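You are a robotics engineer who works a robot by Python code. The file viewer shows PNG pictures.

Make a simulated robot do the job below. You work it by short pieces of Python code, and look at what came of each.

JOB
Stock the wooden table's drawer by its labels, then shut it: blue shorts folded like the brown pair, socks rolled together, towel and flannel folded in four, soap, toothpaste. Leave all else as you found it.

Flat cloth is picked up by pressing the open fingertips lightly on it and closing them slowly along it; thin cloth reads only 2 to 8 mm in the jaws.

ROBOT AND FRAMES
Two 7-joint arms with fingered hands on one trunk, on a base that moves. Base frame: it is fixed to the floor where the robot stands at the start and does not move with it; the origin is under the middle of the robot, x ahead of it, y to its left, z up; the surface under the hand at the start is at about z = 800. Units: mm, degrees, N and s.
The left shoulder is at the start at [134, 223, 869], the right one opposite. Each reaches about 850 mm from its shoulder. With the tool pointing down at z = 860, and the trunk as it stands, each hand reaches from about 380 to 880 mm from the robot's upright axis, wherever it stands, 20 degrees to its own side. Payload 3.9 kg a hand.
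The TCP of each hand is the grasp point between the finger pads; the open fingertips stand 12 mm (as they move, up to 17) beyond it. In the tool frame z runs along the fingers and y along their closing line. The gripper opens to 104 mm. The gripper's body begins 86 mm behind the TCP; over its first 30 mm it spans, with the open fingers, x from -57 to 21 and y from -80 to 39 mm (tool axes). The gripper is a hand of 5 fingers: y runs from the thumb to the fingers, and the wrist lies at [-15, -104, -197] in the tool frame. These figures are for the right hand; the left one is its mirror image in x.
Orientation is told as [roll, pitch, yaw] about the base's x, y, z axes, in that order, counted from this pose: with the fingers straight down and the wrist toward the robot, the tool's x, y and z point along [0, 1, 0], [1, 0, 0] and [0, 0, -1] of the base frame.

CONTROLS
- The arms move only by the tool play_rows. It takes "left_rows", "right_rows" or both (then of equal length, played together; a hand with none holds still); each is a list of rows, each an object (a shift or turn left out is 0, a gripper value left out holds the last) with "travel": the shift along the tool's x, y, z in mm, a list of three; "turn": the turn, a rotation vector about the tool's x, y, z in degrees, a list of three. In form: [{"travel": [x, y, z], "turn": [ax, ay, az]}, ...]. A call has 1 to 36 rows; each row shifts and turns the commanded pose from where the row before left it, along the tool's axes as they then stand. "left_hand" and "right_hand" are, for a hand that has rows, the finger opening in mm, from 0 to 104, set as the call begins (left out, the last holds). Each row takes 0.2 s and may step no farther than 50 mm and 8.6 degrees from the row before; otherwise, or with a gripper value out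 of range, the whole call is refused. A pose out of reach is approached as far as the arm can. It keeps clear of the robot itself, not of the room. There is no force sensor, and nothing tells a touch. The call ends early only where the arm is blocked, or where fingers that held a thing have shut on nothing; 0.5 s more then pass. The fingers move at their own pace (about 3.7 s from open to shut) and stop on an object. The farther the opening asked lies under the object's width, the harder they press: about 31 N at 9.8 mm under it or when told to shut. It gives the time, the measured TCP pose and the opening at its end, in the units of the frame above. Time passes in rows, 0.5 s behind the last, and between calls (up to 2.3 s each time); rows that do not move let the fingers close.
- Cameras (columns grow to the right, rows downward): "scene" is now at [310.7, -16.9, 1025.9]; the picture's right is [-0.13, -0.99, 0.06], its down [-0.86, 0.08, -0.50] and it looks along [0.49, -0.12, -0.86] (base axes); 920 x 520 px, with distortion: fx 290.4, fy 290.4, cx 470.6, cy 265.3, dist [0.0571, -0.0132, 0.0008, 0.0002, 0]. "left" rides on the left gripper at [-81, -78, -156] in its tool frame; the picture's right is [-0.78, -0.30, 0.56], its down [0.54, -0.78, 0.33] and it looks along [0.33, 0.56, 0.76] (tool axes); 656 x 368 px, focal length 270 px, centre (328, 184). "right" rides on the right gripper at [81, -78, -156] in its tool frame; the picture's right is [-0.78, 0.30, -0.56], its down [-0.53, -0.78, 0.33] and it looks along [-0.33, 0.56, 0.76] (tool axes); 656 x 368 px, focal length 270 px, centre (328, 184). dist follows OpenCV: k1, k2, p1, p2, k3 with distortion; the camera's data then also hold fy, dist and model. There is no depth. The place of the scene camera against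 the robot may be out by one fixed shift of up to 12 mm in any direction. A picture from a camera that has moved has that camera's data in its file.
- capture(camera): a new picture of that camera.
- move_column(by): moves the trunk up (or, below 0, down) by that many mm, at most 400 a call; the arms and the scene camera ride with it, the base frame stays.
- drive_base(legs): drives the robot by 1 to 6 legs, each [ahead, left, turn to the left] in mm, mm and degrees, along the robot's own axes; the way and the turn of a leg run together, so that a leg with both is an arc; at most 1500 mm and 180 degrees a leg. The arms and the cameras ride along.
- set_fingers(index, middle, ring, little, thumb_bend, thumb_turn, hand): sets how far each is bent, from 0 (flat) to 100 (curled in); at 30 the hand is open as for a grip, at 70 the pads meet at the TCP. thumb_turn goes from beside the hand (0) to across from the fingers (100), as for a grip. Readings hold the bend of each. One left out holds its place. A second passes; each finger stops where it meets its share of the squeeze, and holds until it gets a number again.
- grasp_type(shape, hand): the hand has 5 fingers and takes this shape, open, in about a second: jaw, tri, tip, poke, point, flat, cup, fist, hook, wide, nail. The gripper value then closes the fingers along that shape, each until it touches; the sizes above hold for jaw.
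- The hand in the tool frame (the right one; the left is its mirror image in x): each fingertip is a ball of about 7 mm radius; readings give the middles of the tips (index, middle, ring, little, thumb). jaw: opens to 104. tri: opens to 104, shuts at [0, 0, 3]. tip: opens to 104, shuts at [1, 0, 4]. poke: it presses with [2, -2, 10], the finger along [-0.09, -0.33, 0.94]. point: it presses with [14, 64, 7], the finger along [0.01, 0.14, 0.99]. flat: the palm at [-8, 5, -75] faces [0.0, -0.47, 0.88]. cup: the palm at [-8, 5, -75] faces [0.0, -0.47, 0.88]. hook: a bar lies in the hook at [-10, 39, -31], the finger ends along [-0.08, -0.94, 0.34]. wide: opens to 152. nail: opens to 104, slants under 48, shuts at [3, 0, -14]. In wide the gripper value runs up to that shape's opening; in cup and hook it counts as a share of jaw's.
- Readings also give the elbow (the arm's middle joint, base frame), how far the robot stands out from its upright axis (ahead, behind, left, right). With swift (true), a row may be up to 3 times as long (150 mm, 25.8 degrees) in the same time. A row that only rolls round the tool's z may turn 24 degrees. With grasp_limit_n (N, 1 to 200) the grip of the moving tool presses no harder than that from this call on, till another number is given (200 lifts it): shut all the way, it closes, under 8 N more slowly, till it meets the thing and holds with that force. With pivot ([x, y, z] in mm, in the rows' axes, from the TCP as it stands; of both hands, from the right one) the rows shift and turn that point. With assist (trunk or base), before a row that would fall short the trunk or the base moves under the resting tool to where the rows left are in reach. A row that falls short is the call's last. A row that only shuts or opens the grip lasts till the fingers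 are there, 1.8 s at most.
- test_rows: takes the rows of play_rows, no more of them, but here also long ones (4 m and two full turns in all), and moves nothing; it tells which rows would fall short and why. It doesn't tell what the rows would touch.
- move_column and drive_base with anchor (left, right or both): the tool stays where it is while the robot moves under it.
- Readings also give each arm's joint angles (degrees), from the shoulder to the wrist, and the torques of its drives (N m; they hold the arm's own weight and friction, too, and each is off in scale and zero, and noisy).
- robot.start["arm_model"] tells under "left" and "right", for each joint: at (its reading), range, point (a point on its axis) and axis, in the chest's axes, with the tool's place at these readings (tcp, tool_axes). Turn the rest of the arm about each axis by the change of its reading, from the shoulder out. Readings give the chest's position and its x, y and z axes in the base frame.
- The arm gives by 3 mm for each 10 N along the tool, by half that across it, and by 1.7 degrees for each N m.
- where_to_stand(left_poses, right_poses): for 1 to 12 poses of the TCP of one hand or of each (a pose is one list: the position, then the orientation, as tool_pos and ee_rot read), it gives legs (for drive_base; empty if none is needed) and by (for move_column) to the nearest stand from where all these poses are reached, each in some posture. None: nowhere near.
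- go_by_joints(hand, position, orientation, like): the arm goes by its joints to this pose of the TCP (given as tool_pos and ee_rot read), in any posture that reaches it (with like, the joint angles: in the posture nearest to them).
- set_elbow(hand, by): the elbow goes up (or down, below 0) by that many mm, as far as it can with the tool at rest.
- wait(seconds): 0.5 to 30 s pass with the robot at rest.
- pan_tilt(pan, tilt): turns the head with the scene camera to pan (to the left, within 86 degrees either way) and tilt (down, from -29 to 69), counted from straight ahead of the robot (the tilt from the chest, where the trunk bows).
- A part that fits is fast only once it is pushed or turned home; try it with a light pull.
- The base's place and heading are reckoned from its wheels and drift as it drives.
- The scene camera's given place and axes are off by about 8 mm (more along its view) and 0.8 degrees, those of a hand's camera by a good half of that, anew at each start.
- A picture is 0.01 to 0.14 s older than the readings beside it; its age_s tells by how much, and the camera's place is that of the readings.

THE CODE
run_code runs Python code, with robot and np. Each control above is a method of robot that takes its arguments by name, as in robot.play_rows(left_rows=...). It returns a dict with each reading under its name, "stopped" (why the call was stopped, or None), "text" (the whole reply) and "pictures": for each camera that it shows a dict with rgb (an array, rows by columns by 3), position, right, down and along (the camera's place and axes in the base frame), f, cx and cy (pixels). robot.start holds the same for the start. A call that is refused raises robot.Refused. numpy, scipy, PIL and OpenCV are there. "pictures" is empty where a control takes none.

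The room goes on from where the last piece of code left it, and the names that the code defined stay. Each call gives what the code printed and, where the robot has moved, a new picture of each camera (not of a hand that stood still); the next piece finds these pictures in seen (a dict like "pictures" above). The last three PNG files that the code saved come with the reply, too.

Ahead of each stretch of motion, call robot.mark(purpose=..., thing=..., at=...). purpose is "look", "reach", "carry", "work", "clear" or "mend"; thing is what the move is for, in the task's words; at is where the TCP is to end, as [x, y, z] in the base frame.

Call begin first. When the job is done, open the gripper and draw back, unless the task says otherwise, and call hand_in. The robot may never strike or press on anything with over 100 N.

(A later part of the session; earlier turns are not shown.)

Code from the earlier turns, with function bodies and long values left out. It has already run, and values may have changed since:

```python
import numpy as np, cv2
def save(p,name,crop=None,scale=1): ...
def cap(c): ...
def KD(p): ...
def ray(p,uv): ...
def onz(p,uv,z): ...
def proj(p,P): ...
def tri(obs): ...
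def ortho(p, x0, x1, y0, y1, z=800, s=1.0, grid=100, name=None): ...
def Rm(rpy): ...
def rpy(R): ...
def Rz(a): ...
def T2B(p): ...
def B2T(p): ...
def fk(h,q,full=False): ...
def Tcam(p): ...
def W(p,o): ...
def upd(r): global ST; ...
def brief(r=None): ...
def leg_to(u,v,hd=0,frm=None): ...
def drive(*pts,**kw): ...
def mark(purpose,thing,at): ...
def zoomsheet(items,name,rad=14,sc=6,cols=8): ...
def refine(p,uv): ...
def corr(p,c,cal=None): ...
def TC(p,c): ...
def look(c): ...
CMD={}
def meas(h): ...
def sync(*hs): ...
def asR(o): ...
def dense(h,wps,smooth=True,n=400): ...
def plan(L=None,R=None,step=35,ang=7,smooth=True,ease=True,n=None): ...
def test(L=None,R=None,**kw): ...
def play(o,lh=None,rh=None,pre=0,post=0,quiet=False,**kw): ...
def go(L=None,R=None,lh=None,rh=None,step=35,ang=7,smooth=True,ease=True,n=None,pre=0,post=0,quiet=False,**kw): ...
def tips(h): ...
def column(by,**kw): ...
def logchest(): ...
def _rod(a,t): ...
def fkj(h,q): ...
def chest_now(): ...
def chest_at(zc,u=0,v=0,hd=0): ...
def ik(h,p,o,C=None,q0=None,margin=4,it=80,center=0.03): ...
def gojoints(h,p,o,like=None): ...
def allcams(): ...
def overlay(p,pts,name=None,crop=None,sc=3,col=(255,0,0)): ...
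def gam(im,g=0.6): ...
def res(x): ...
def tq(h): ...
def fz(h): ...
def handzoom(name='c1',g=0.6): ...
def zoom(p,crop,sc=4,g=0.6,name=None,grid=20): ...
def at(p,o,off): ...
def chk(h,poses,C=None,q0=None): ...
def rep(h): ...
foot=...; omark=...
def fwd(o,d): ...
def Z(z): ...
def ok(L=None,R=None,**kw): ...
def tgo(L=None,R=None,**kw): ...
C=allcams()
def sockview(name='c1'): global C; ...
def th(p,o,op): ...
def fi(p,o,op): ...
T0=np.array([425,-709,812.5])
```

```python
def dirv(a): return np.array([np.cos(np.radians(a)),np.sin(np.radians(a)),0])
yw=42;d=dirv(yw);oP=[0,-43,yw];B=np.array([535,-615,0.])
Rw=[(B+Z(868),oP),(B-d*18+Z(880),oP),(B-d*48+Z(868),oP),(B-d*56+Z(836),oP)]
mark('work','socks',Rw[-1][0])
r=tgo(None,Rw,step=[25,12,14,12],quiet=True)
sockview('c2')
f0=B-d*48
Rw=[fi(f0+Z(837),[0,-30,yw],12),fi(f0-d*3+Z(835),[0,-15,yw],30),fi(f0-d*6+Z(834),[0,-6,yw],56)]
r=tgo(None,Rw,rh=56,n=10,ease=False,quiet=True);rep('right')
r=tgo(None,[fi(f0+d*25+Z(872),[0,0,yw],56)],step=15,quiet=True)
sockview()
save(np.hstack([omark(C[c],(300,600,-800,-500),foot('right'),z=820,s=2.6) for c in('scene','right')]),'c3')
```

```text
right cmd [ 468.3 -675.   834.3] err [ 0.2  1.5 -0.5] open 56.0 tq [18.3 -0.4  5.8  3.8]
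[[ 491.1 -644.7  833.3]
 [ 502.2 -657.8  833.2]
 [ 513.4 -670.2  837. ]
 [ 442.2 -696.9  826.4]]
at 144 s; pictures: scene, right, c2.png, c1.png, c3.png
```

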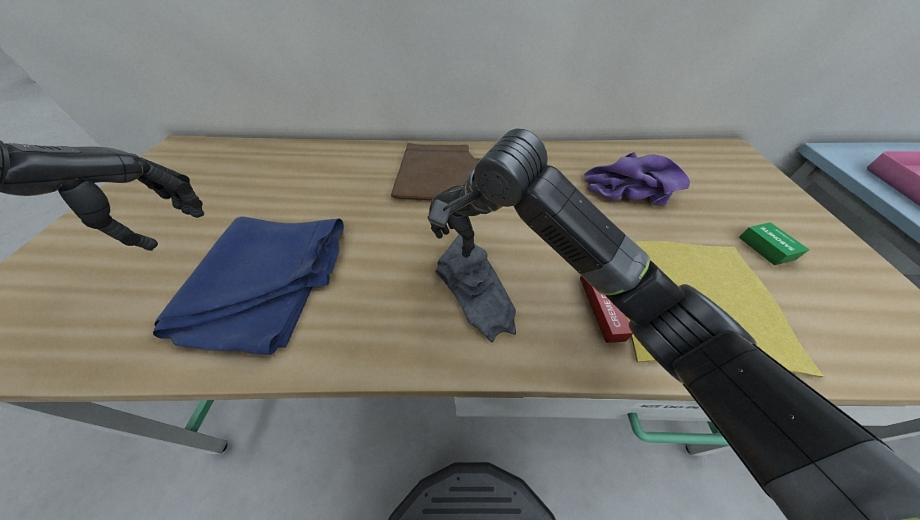

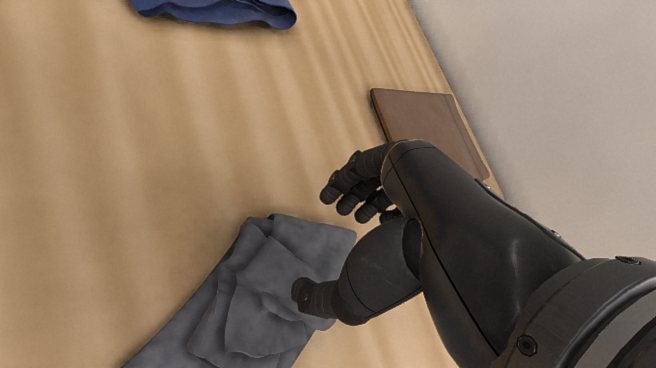

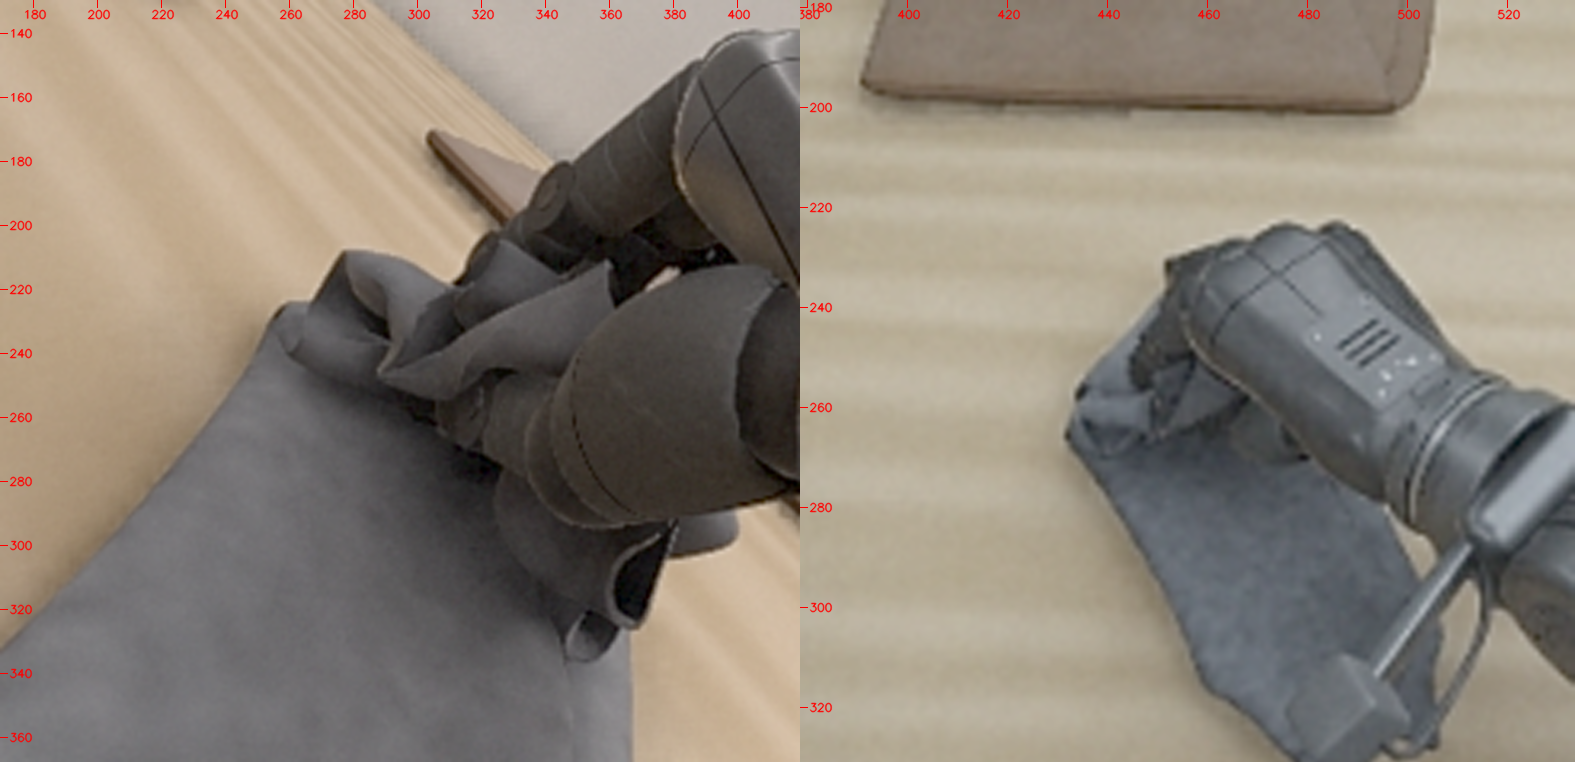

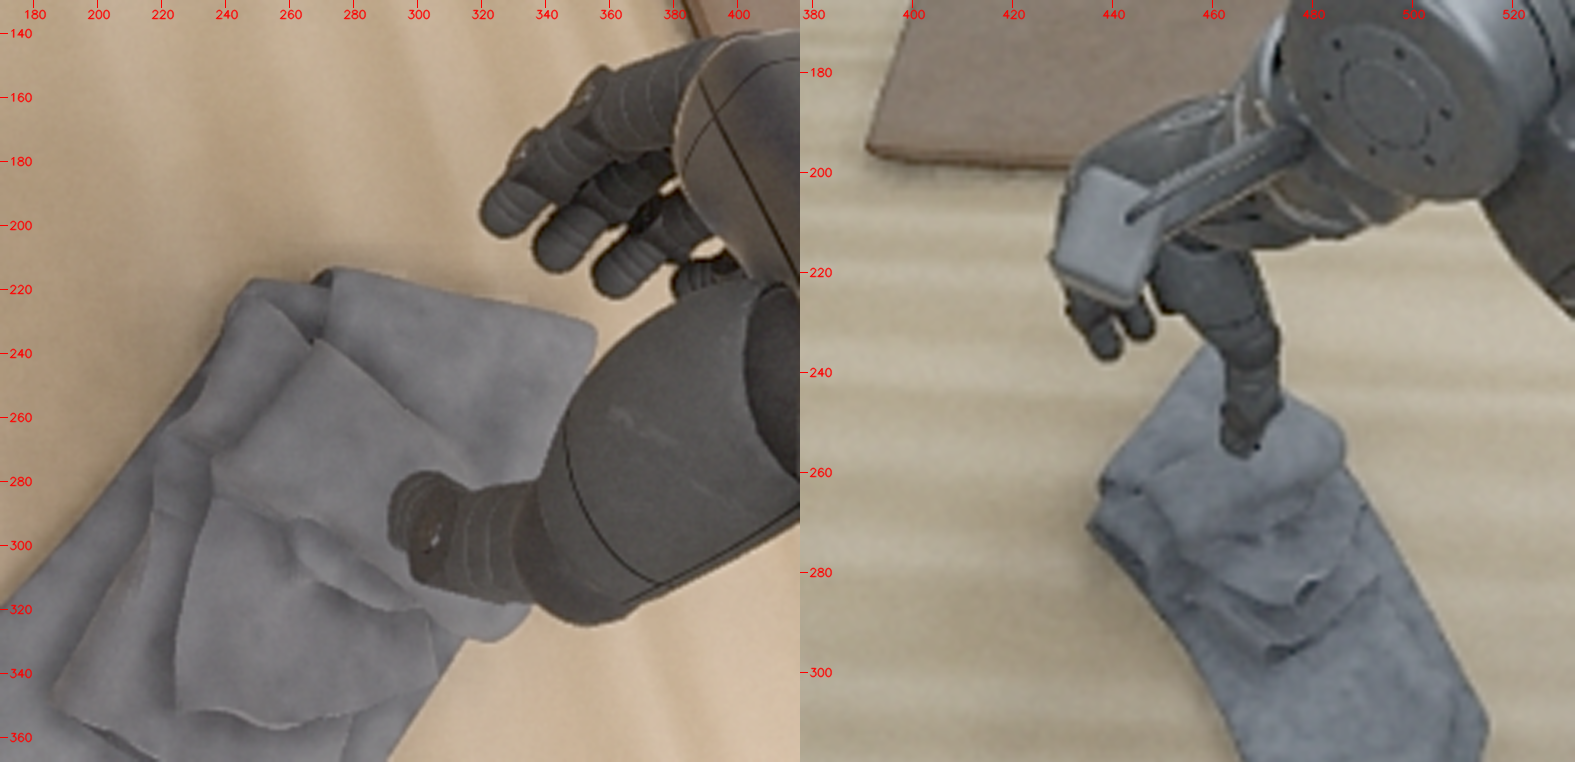

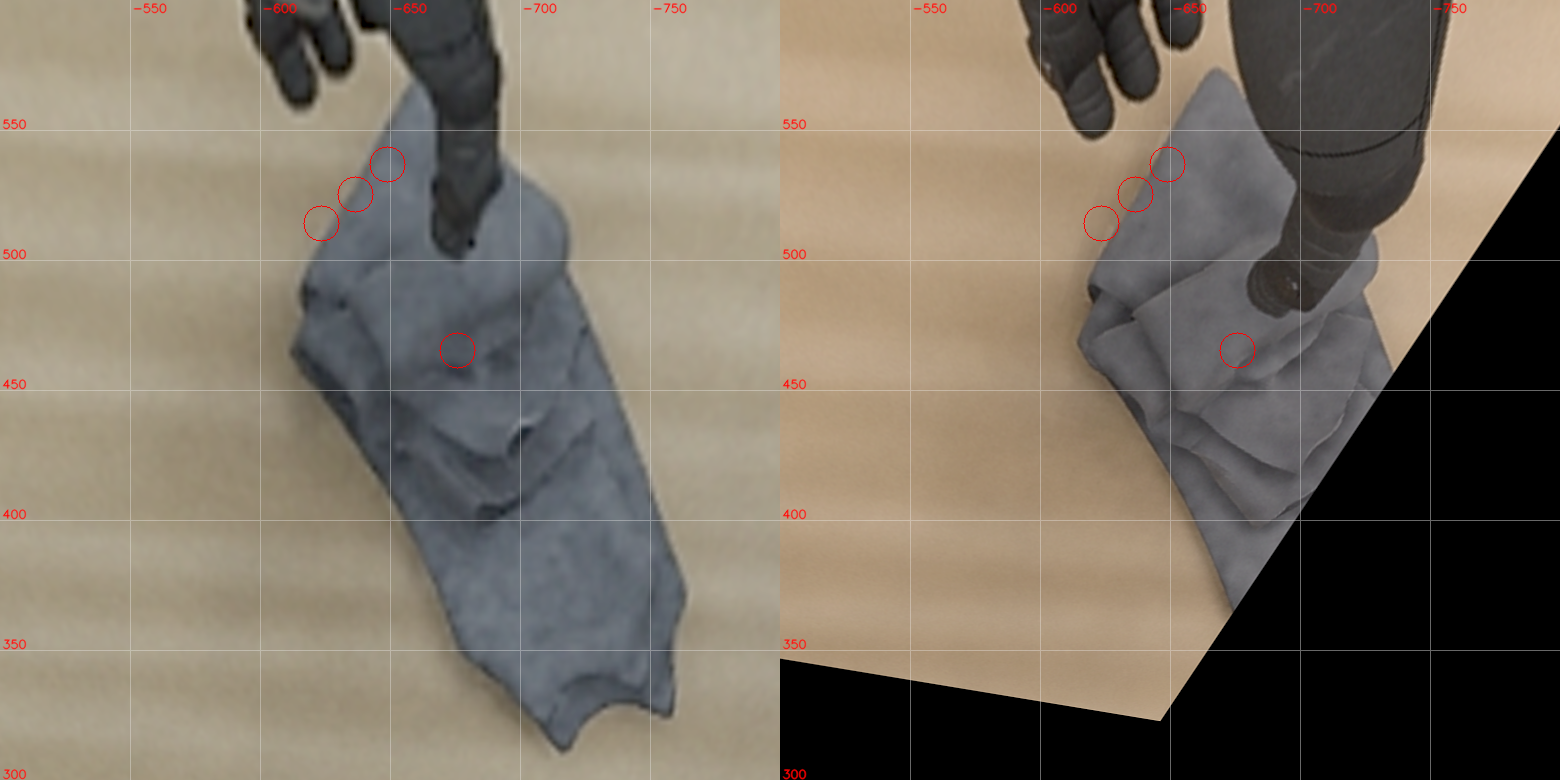

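```python
oT=[0,-4,22]
T0=np.array([317,-739,808.5])
mark('mend','socks',[340,-730,812])
r=tgo(None,[th(T0+[40,25,70],[0,-2,28],42),th(T0+[0,0,30],oT,42)],rh=42,step=[25,20],quiet=True)
C=allcams()
save(np.hstack([omark(C[c],(250,450,-830,-630),foot('right'),z=806,s=3.2) for c in('scene','right')]),'c3')
```

```text
at 147 s; pictures: scene, right, c3.png
```

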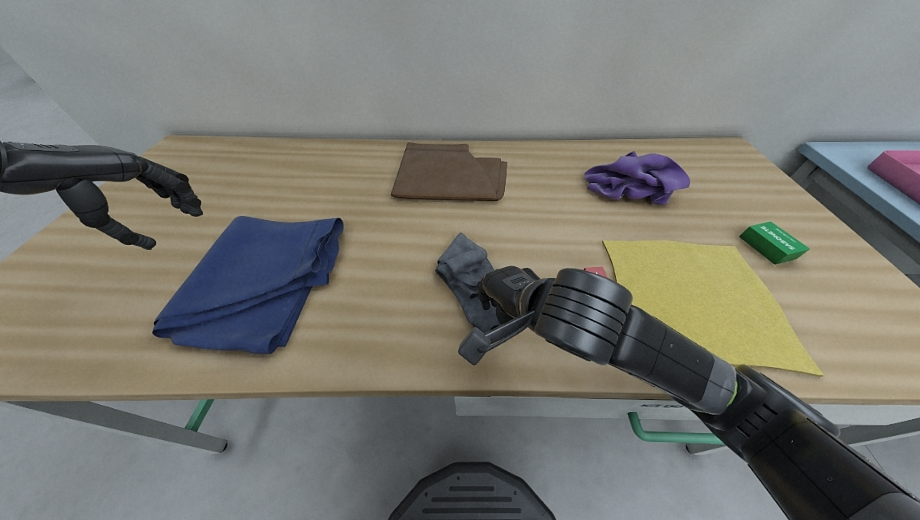

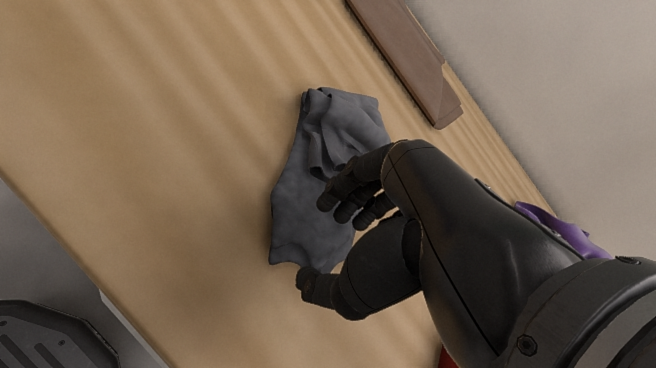

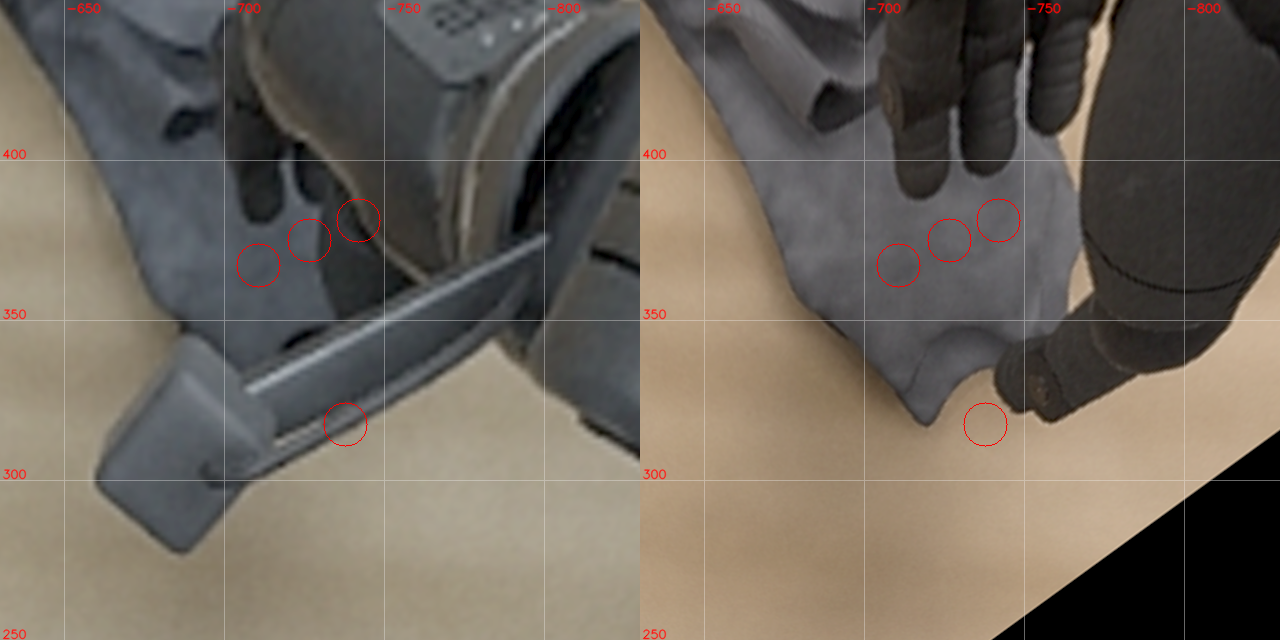

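```python
T0=np.array([325,-736,806.5])
p,_=th(T0,oT,42)
r=go(None,[(p,oT)],n=3,quiet=True);rep('right')
r=go(None,[(p+dirv(22)*17+[0,0,-1.5],oT)],rh=0,n=8,ease=False,post=2,quiet=True);rep('right')
Rw=[([380,-722,860],[0,-8,24]),([440,-700,1000],[0,-25,40]),([440,-740,1150],[0,-40,58]),([400,-790,1260],[0,-43,65])]
r=tgo(None,Rw,step=[20,35,40,40])
```

```text
right cmd [ 351.1 -725.4  812. ] err [-0.3  1.2  1.9] open 42.6 tq [11.7  0.9  3.4  1.9]
[[ 374.1 -707.8  812.8]
 [ 380.7 -724.5  811.8]
 [ 388.  -739.3  816. ]
 [ 324.2 -735.1  808.5]]
right cmd [ 366.9 -719.1  810.5] err [0.9 1.9 3.6] open 0.0 tq [9.9 2.3 2.9 1.6]
[[ 369.4 -710.   810.6]
 [ 374.5 -726.4  809.9]
 [ 378.5 -743.1  814.1]
 [ 356.1 -722.4  809.3]]
right err [ 0.5  2.2 -0.5]
t=153.9 stopped=None base(T)=[ -45.5 -679.7] hd=-0.8 chest=[ -42.9 -679.  1099.5] trunk=[-216.0, 175.0] out=[530.0, 410.0, 610.0, 470.0]
 left p=[ 420.3 -263.6  984.5] o=[ -0.1  -4.9 -25.1] open=49.9 elbow=[  29.9 -130.8 1101. ] q=[ 97.  89. -76. 105. 100. -62.  -8.]
 right p=[ 400.5 -787.8 1259.5] o=[  0.1 -43.1  65.1] open=0.0 elbow=[  267.1 -1078.9  1050. ] q=[ 83.  32. -14. 105.  94. -79.   1.]
at 154 s; pictures: scene, right
```

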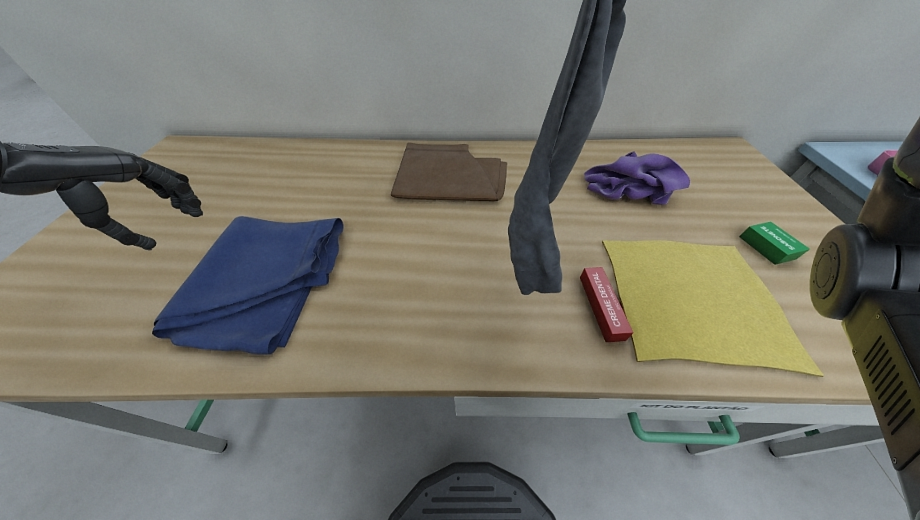

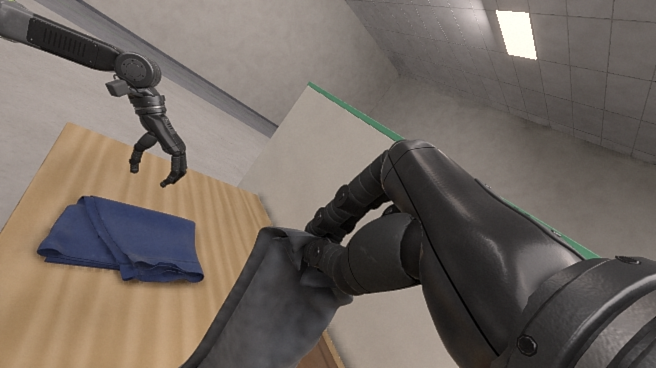

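```python
C=allcams()
a=zoom(C['scene'],(470,0,650,310),3,g=0.55);b=zoom(C['right'],(150,140,400,368),4,g=0.6)
h=min(a.shape[0],b.shape[0]);save(np.hstack([a[:h],b[:h]]),'c1')
for z in(805,830,860):print(onz(C['scene'],[(521,294),(561,292)],z))
```

```text
[[ 415.  -782.5  805. ]
 [ 418.7 -861.   805. ]]
[[ 398.5 -777.   830. ]
 [ 401.9 -851.5  830. ]]
[[ 378.6 -770.5  860. ]
 [ 381.8 -840.   860. ]]
at 157 s; pictures: c1.png
```

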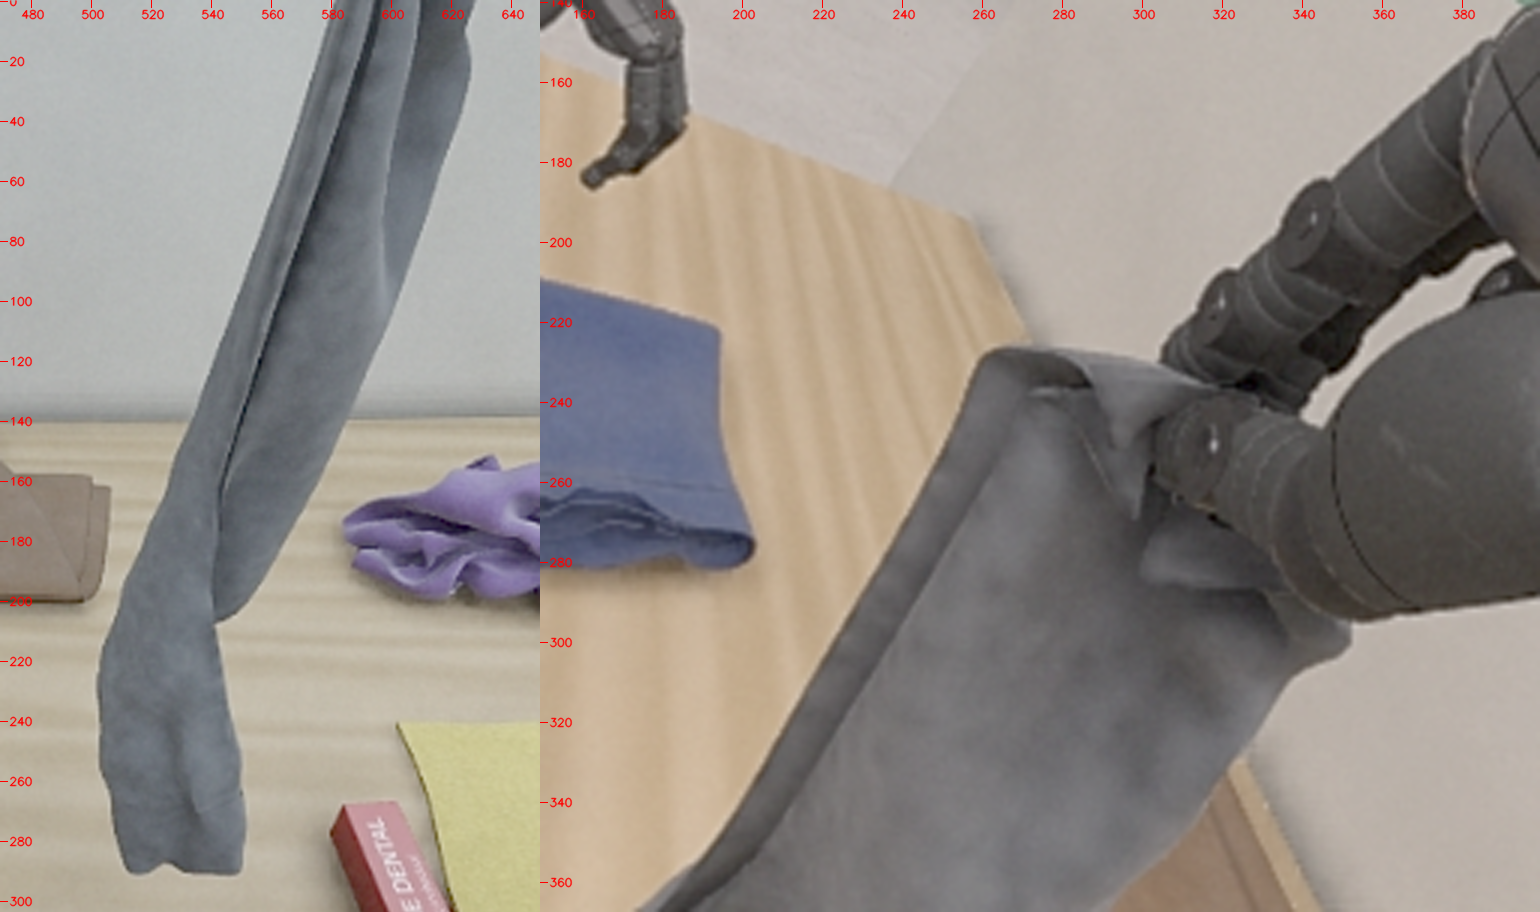

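```python
Rw=[([420,-850,1255],[0,-22,-12]),([424,-852,1200],[0,-22,-12]),([440,-800,1150],[0,-22,-8]),([475,-730,1090],[0,-25,20]),([510,-660,1020],[0,-32,55]),([530,-570,940],[0,-40,78]),([538,-490,880],[0,-43,80])]
mark('mend','socks',Rw[-1][0])
st=[30,18,22,25,25,25,25]
if ok(None,Rw,step=st,ang=8):
    r=go(None,Rw[:1],step=30,ang=8,post=4)
    C=allcams();zoom(C['scene'],(470,0,700,330),3,g=0.55,name='c1')
```

```text
right err [ 0.6  2.4 -0.2]
t=161.0 stopped=None base(T)=[ -45.5 -679.7] hd=-0.8 chest=[ -43.2 -678.8 1099.7] trunk=[-216.0, 175.0] out=[530.0, 410.0, 610.0, 470.0]
 left p=[ 420.3 -263.8  984.7] o=[ -0.1  -5.  -25.1] open=49.9 elbow=[  29.9 -130.8 1101. ] q=[ 97.  89. -76. 105. 100. -62.  -8.]
 right p=[ 420.6 -847.6 1254.8] o=[ -0.4 -22.1 -12. ] open=0.0 elbow=[  235.  -1079.4  1231. ] q=[ 123.   35.  -60.  108.   63. -115.   67.]
at 162 s; pictures: scene, right, c1.png
```

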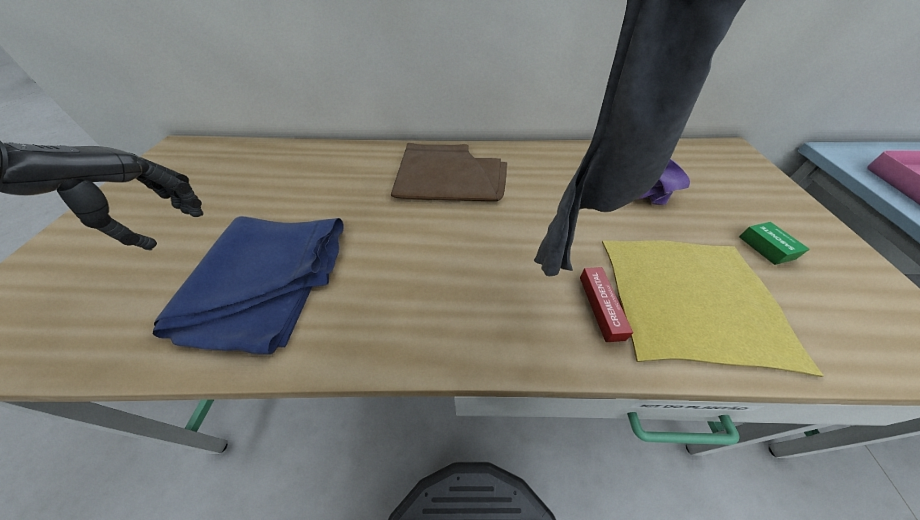

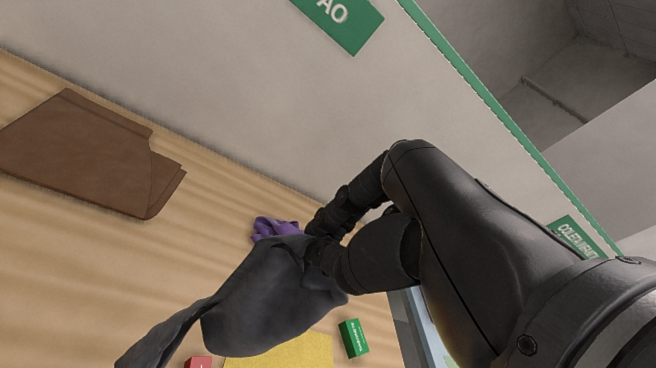

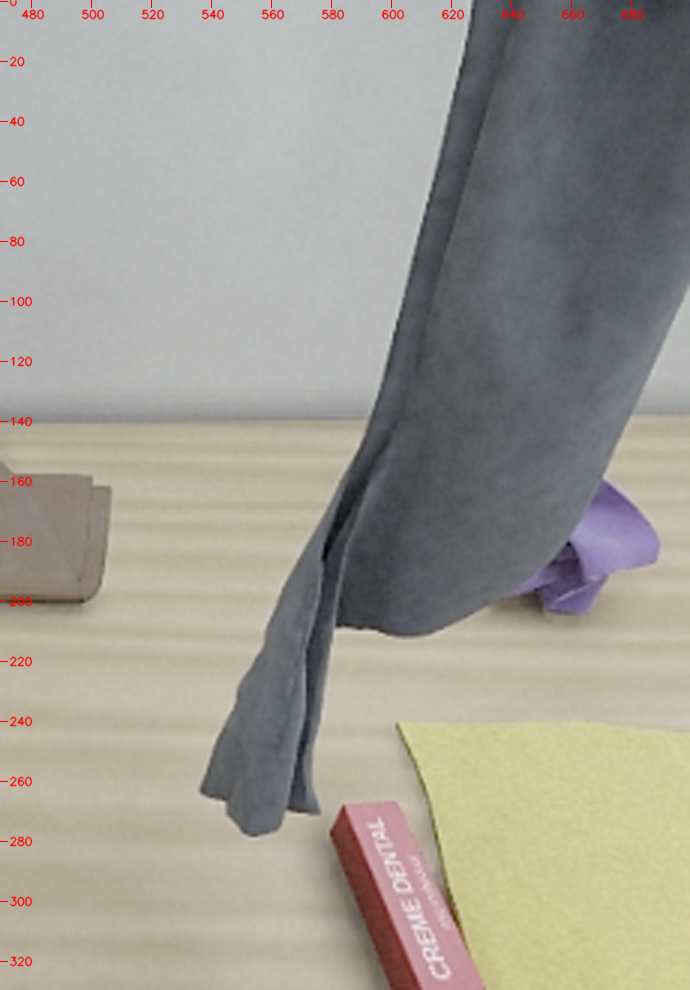

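```python
Rw=[([424,-835,1215],[0,-22,-12]),([434,-790,1165],[0,-22,-10]),([462,-725,1100],[0,-25,15]),([500,-655,1030],[0,-32,52]),([525,-570,950],[0,-40,78]),([535,-485,880],[0,-43,80])]
r=tgo(None,Rw,step=[16,20,24,24,24,24],ang=8)
C=allcams();ortho(C['scene'],240,700,-980,-380,z=808,s=2,grid=50,name='c1')
```

```text
right err [ 1.2  2.  -0.8]
t=168.4 stopped=None base(T)=[ -45.5 -679.7] hd=-0.8 chest=[ -42.4 -677.6 1099.8] trunk=[-216.0, 175.0] out=[640.0, 410.0, 610.0, 290.0]
 left p=[ 420.5 -263.8  984.6] o=[ -0.1  -4.9 -25.1] open=49.9 elbow=[  29.9 -130.8 1101. ] q=[ 97.  89. -76. 105.  99. -62.  -8.]
 right p=[ 536.2 -483.   879.2] o=[ -0.3 -42.8  80. ] open=0.0 elbow=[ 289.1 -900.1  954. ] q=[ 69.   2. -65.  55. 124. -36. -72.]
at 168 s; pictures: scene, right, c1.png
```

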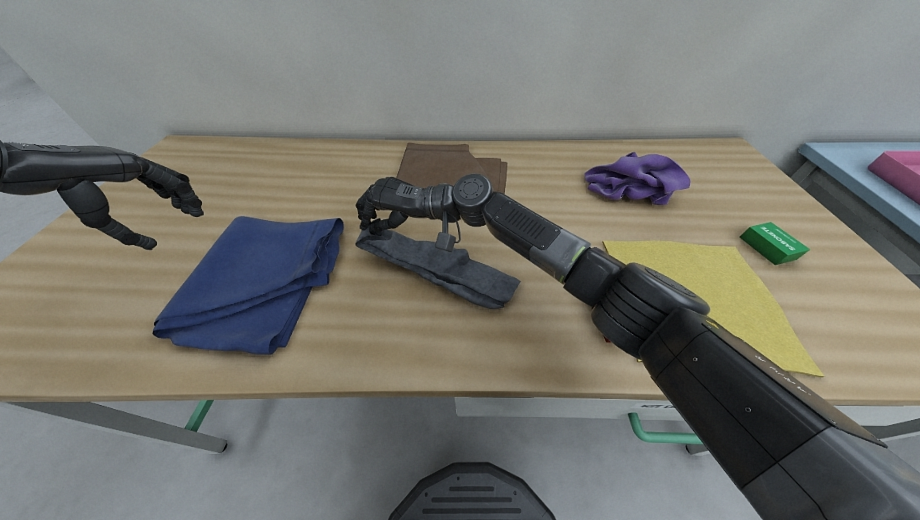

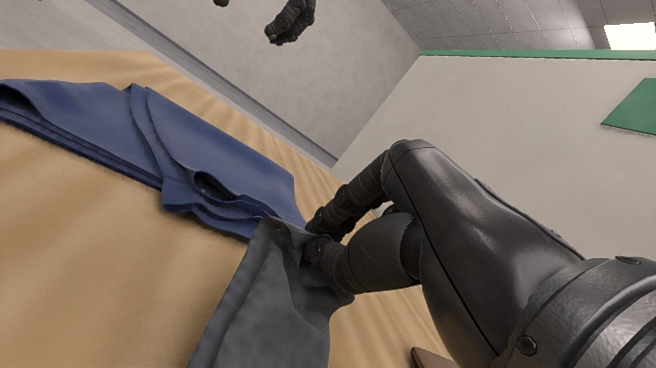

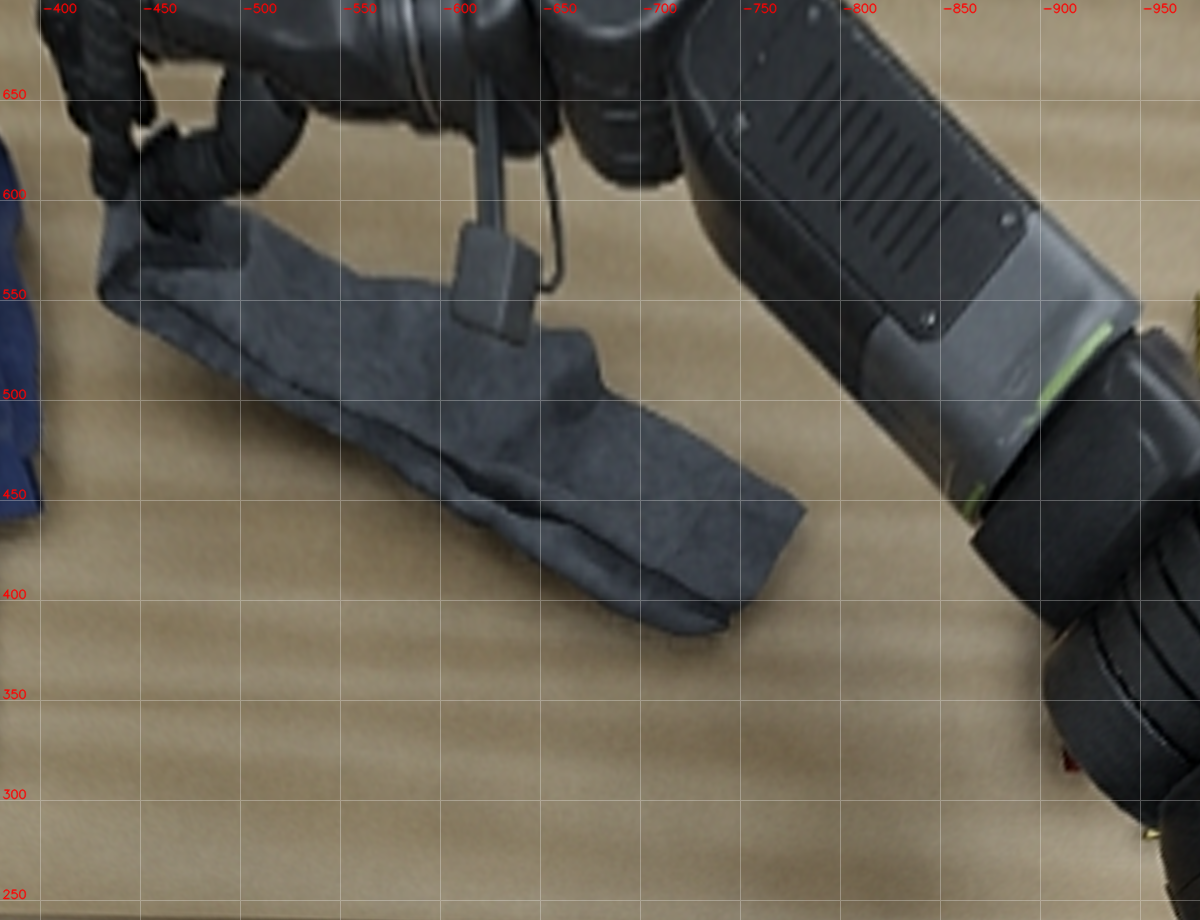

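```python
yw=65;d=dirv(yw);B=np.array([535,-485,0.])
mark('work','socks',B-d*55+Z(828))
Rw=[(B-d*22+Z(880),[0,-43,72]),(B-d*50+Z(864),[0,-40,yw]),(B-d*54+Z(828),[0,-22,yw])]
r=tgo(None,Rw,step=12,quiet=True)
sockview('c2')
f0=B-d*47
r=tgo(None,[fi(f0+Z(827),[0,-8,yw],34)],rh=34,n=6,ease=False,quiet=True)
sockview()
```

```text
at 173 s; pictures: scene, right, c2.png, c1.png
```

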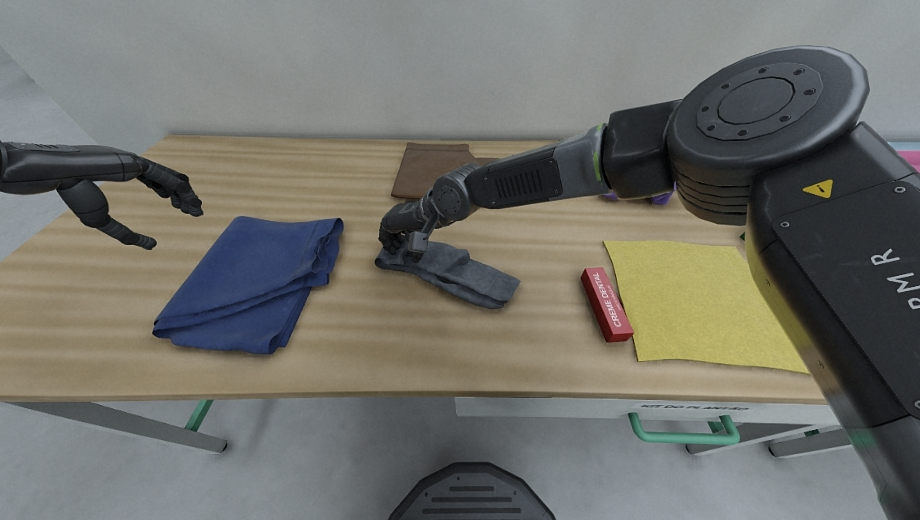

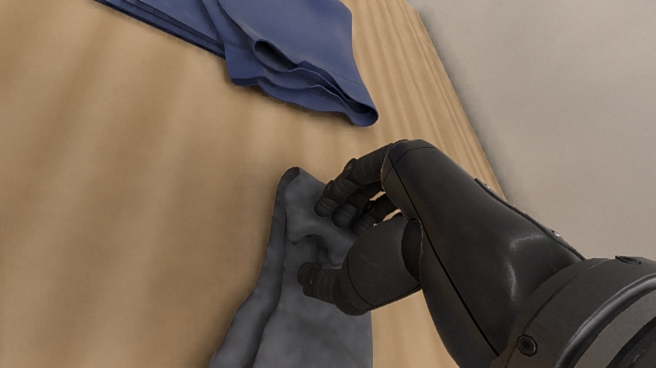

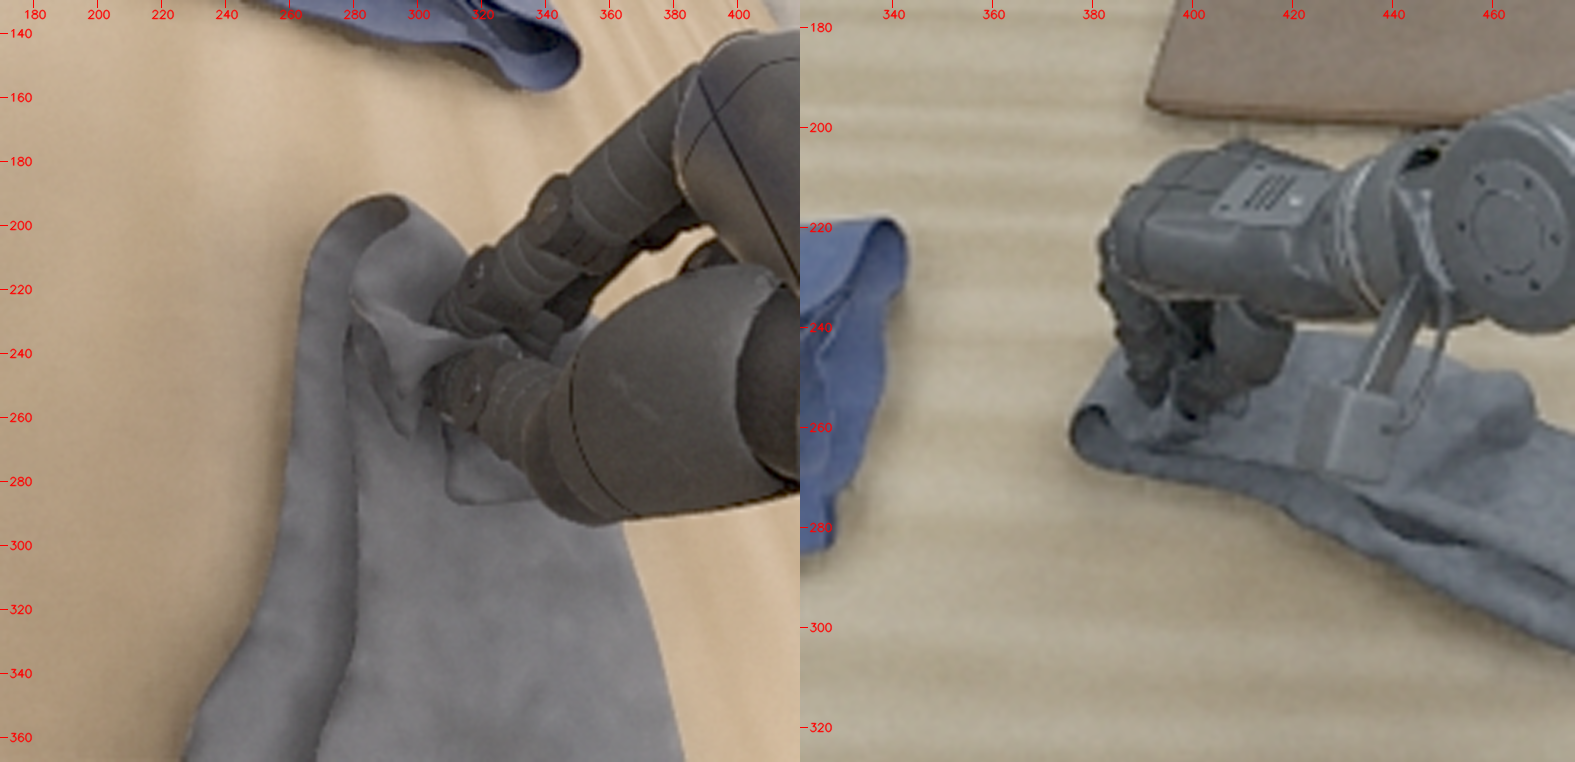

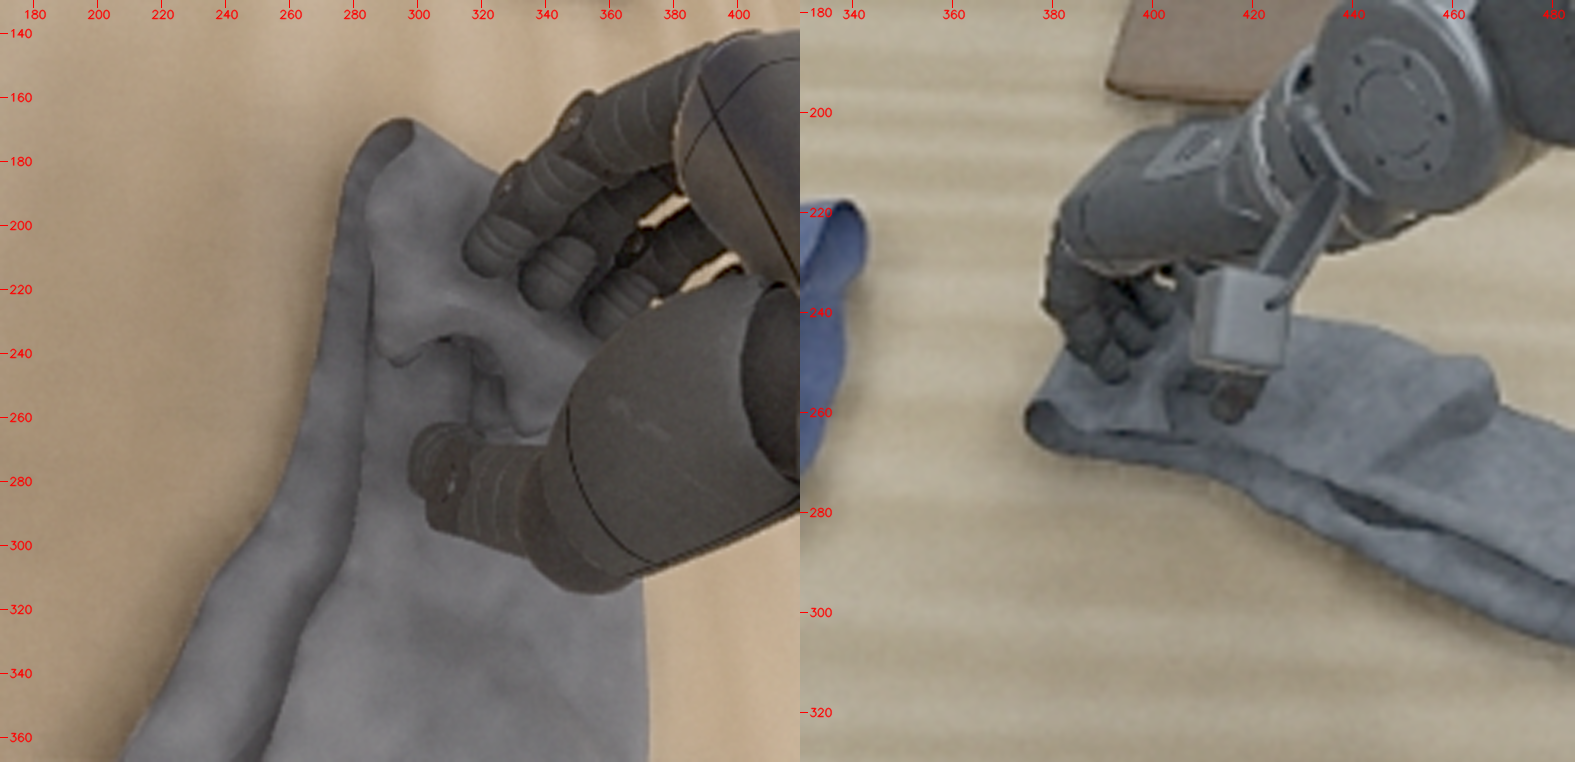

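```python
rep('right')
print(tri([(C['scene'],(378,257.5)),(C['right'],(297,167))]),tri([(C['scene'],(375,263)),(C['right'],(283,174))]))
save(np.hstack([omark(C[c],(400,620,-700,-460),foot('right'),z=818,s=3.2) for c in('scene','right')]),'c3')
```

```text
right cmd [ 504.6 -550.1  827.6] err [ 1.   2.2 -0.2] open 34.2 tq [22.7  0.9  6.6 -2.3]
[[ 510.2 -523.6  827.2]
 [ 525.7 -530.3  826.5]
 [ 541.8 -537.4  830.9]
 [ 495.3 -570.2  821.4]]
(array([ 484.8, -499. ,  838. ]), [0.5, 0.5]) (array([ 491.8, -486.1,  809.3]), [3.1, 3.1])
at 173 s; pictures: c3.png
```

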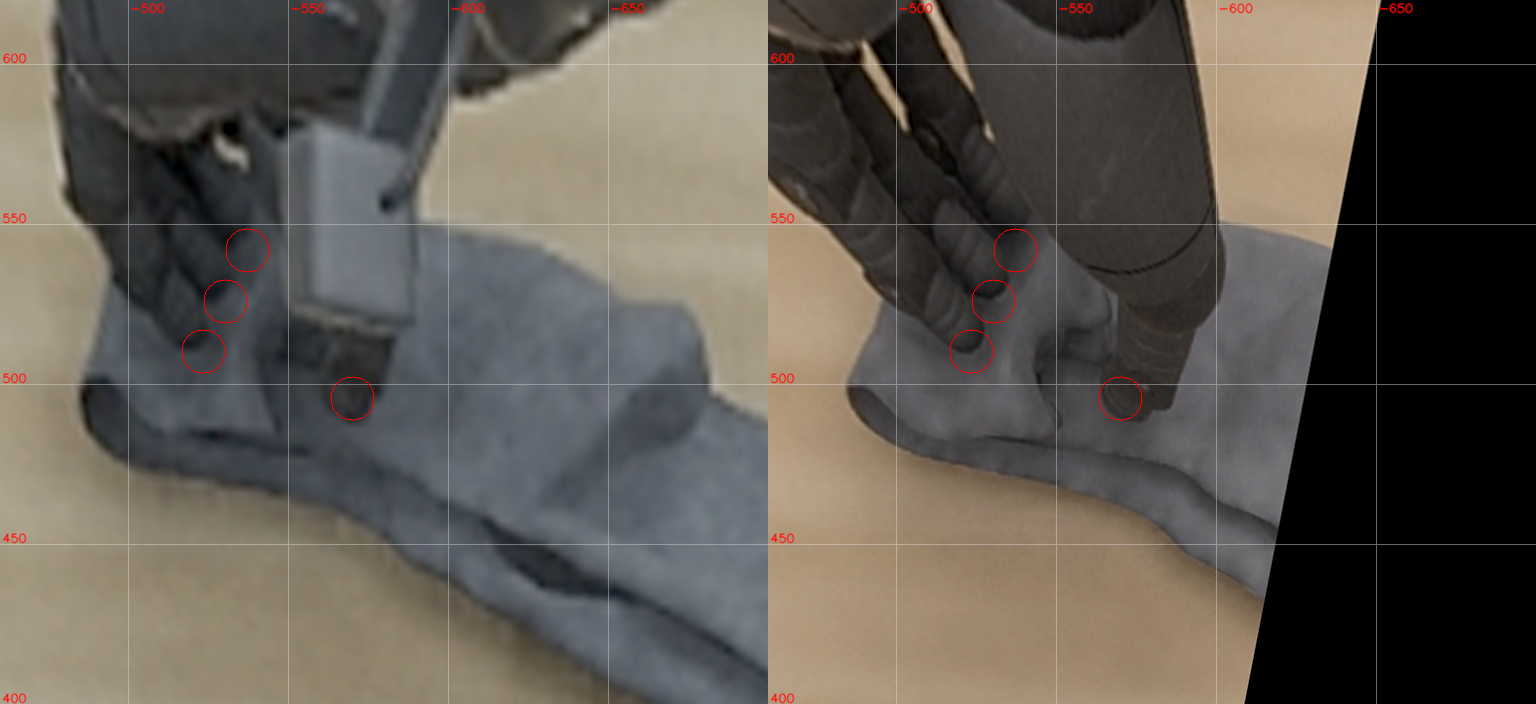

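```python
yw=67;d=dirv(yw);o=[0,8,yw];T0=np.array([503,-531,815.])
p_now=CMD['right'][0]
mark('work','socks',T0+Z(10))
r=tgo(None,[(p_now+Z(24),[0,0,yw]),th(T0+Z(34),o,42),th(T0+Z(-2),o,42)],rh=42,step=[12,16,10],quiet=True);rep('right')
p=CMD['right'][0]
r=go(None,[(p-d*19+Z(-1.5),[0,4,yw])],rh=0,n=8,ease=False,post=2,quiet=True);rep('right')
sockview('c2')
B=CMD['right'][0]*[1,1,0]
r=tgo(None,[(B+Z(845),[0,-15,yw]),(B-d*4+Z(870),[0,-38,yw])],step=12,quiet=True)
sockview()
```

```text
right cmd [ 514.2 -504.6  812.5] err [1.2 3.  3.2] open 41.0 tq [19.9 -0.1  3.7 -0.4]
[[ 520.1 -474.8  808.1]
 [ 536.2 -481.4  807.7]
 [ 552.3 -487.2  811.9]
 [ 503.9 -528.2  816.6]]
right cmd [ 506.8 -522.1  811. ] err [0.6 2.2 5.3] open 0.0 tq [17.9 -0.8  3.2  0.1]
[[ 503.9 -513.4  810.5]
 [ 520.9 -522.9  812.3]
 [ 532.9 -531.   815.1]
 [ 502.5 -532.1  815.4]]
at 181 s; pictures: scene, right, c2.png, c1.png
```

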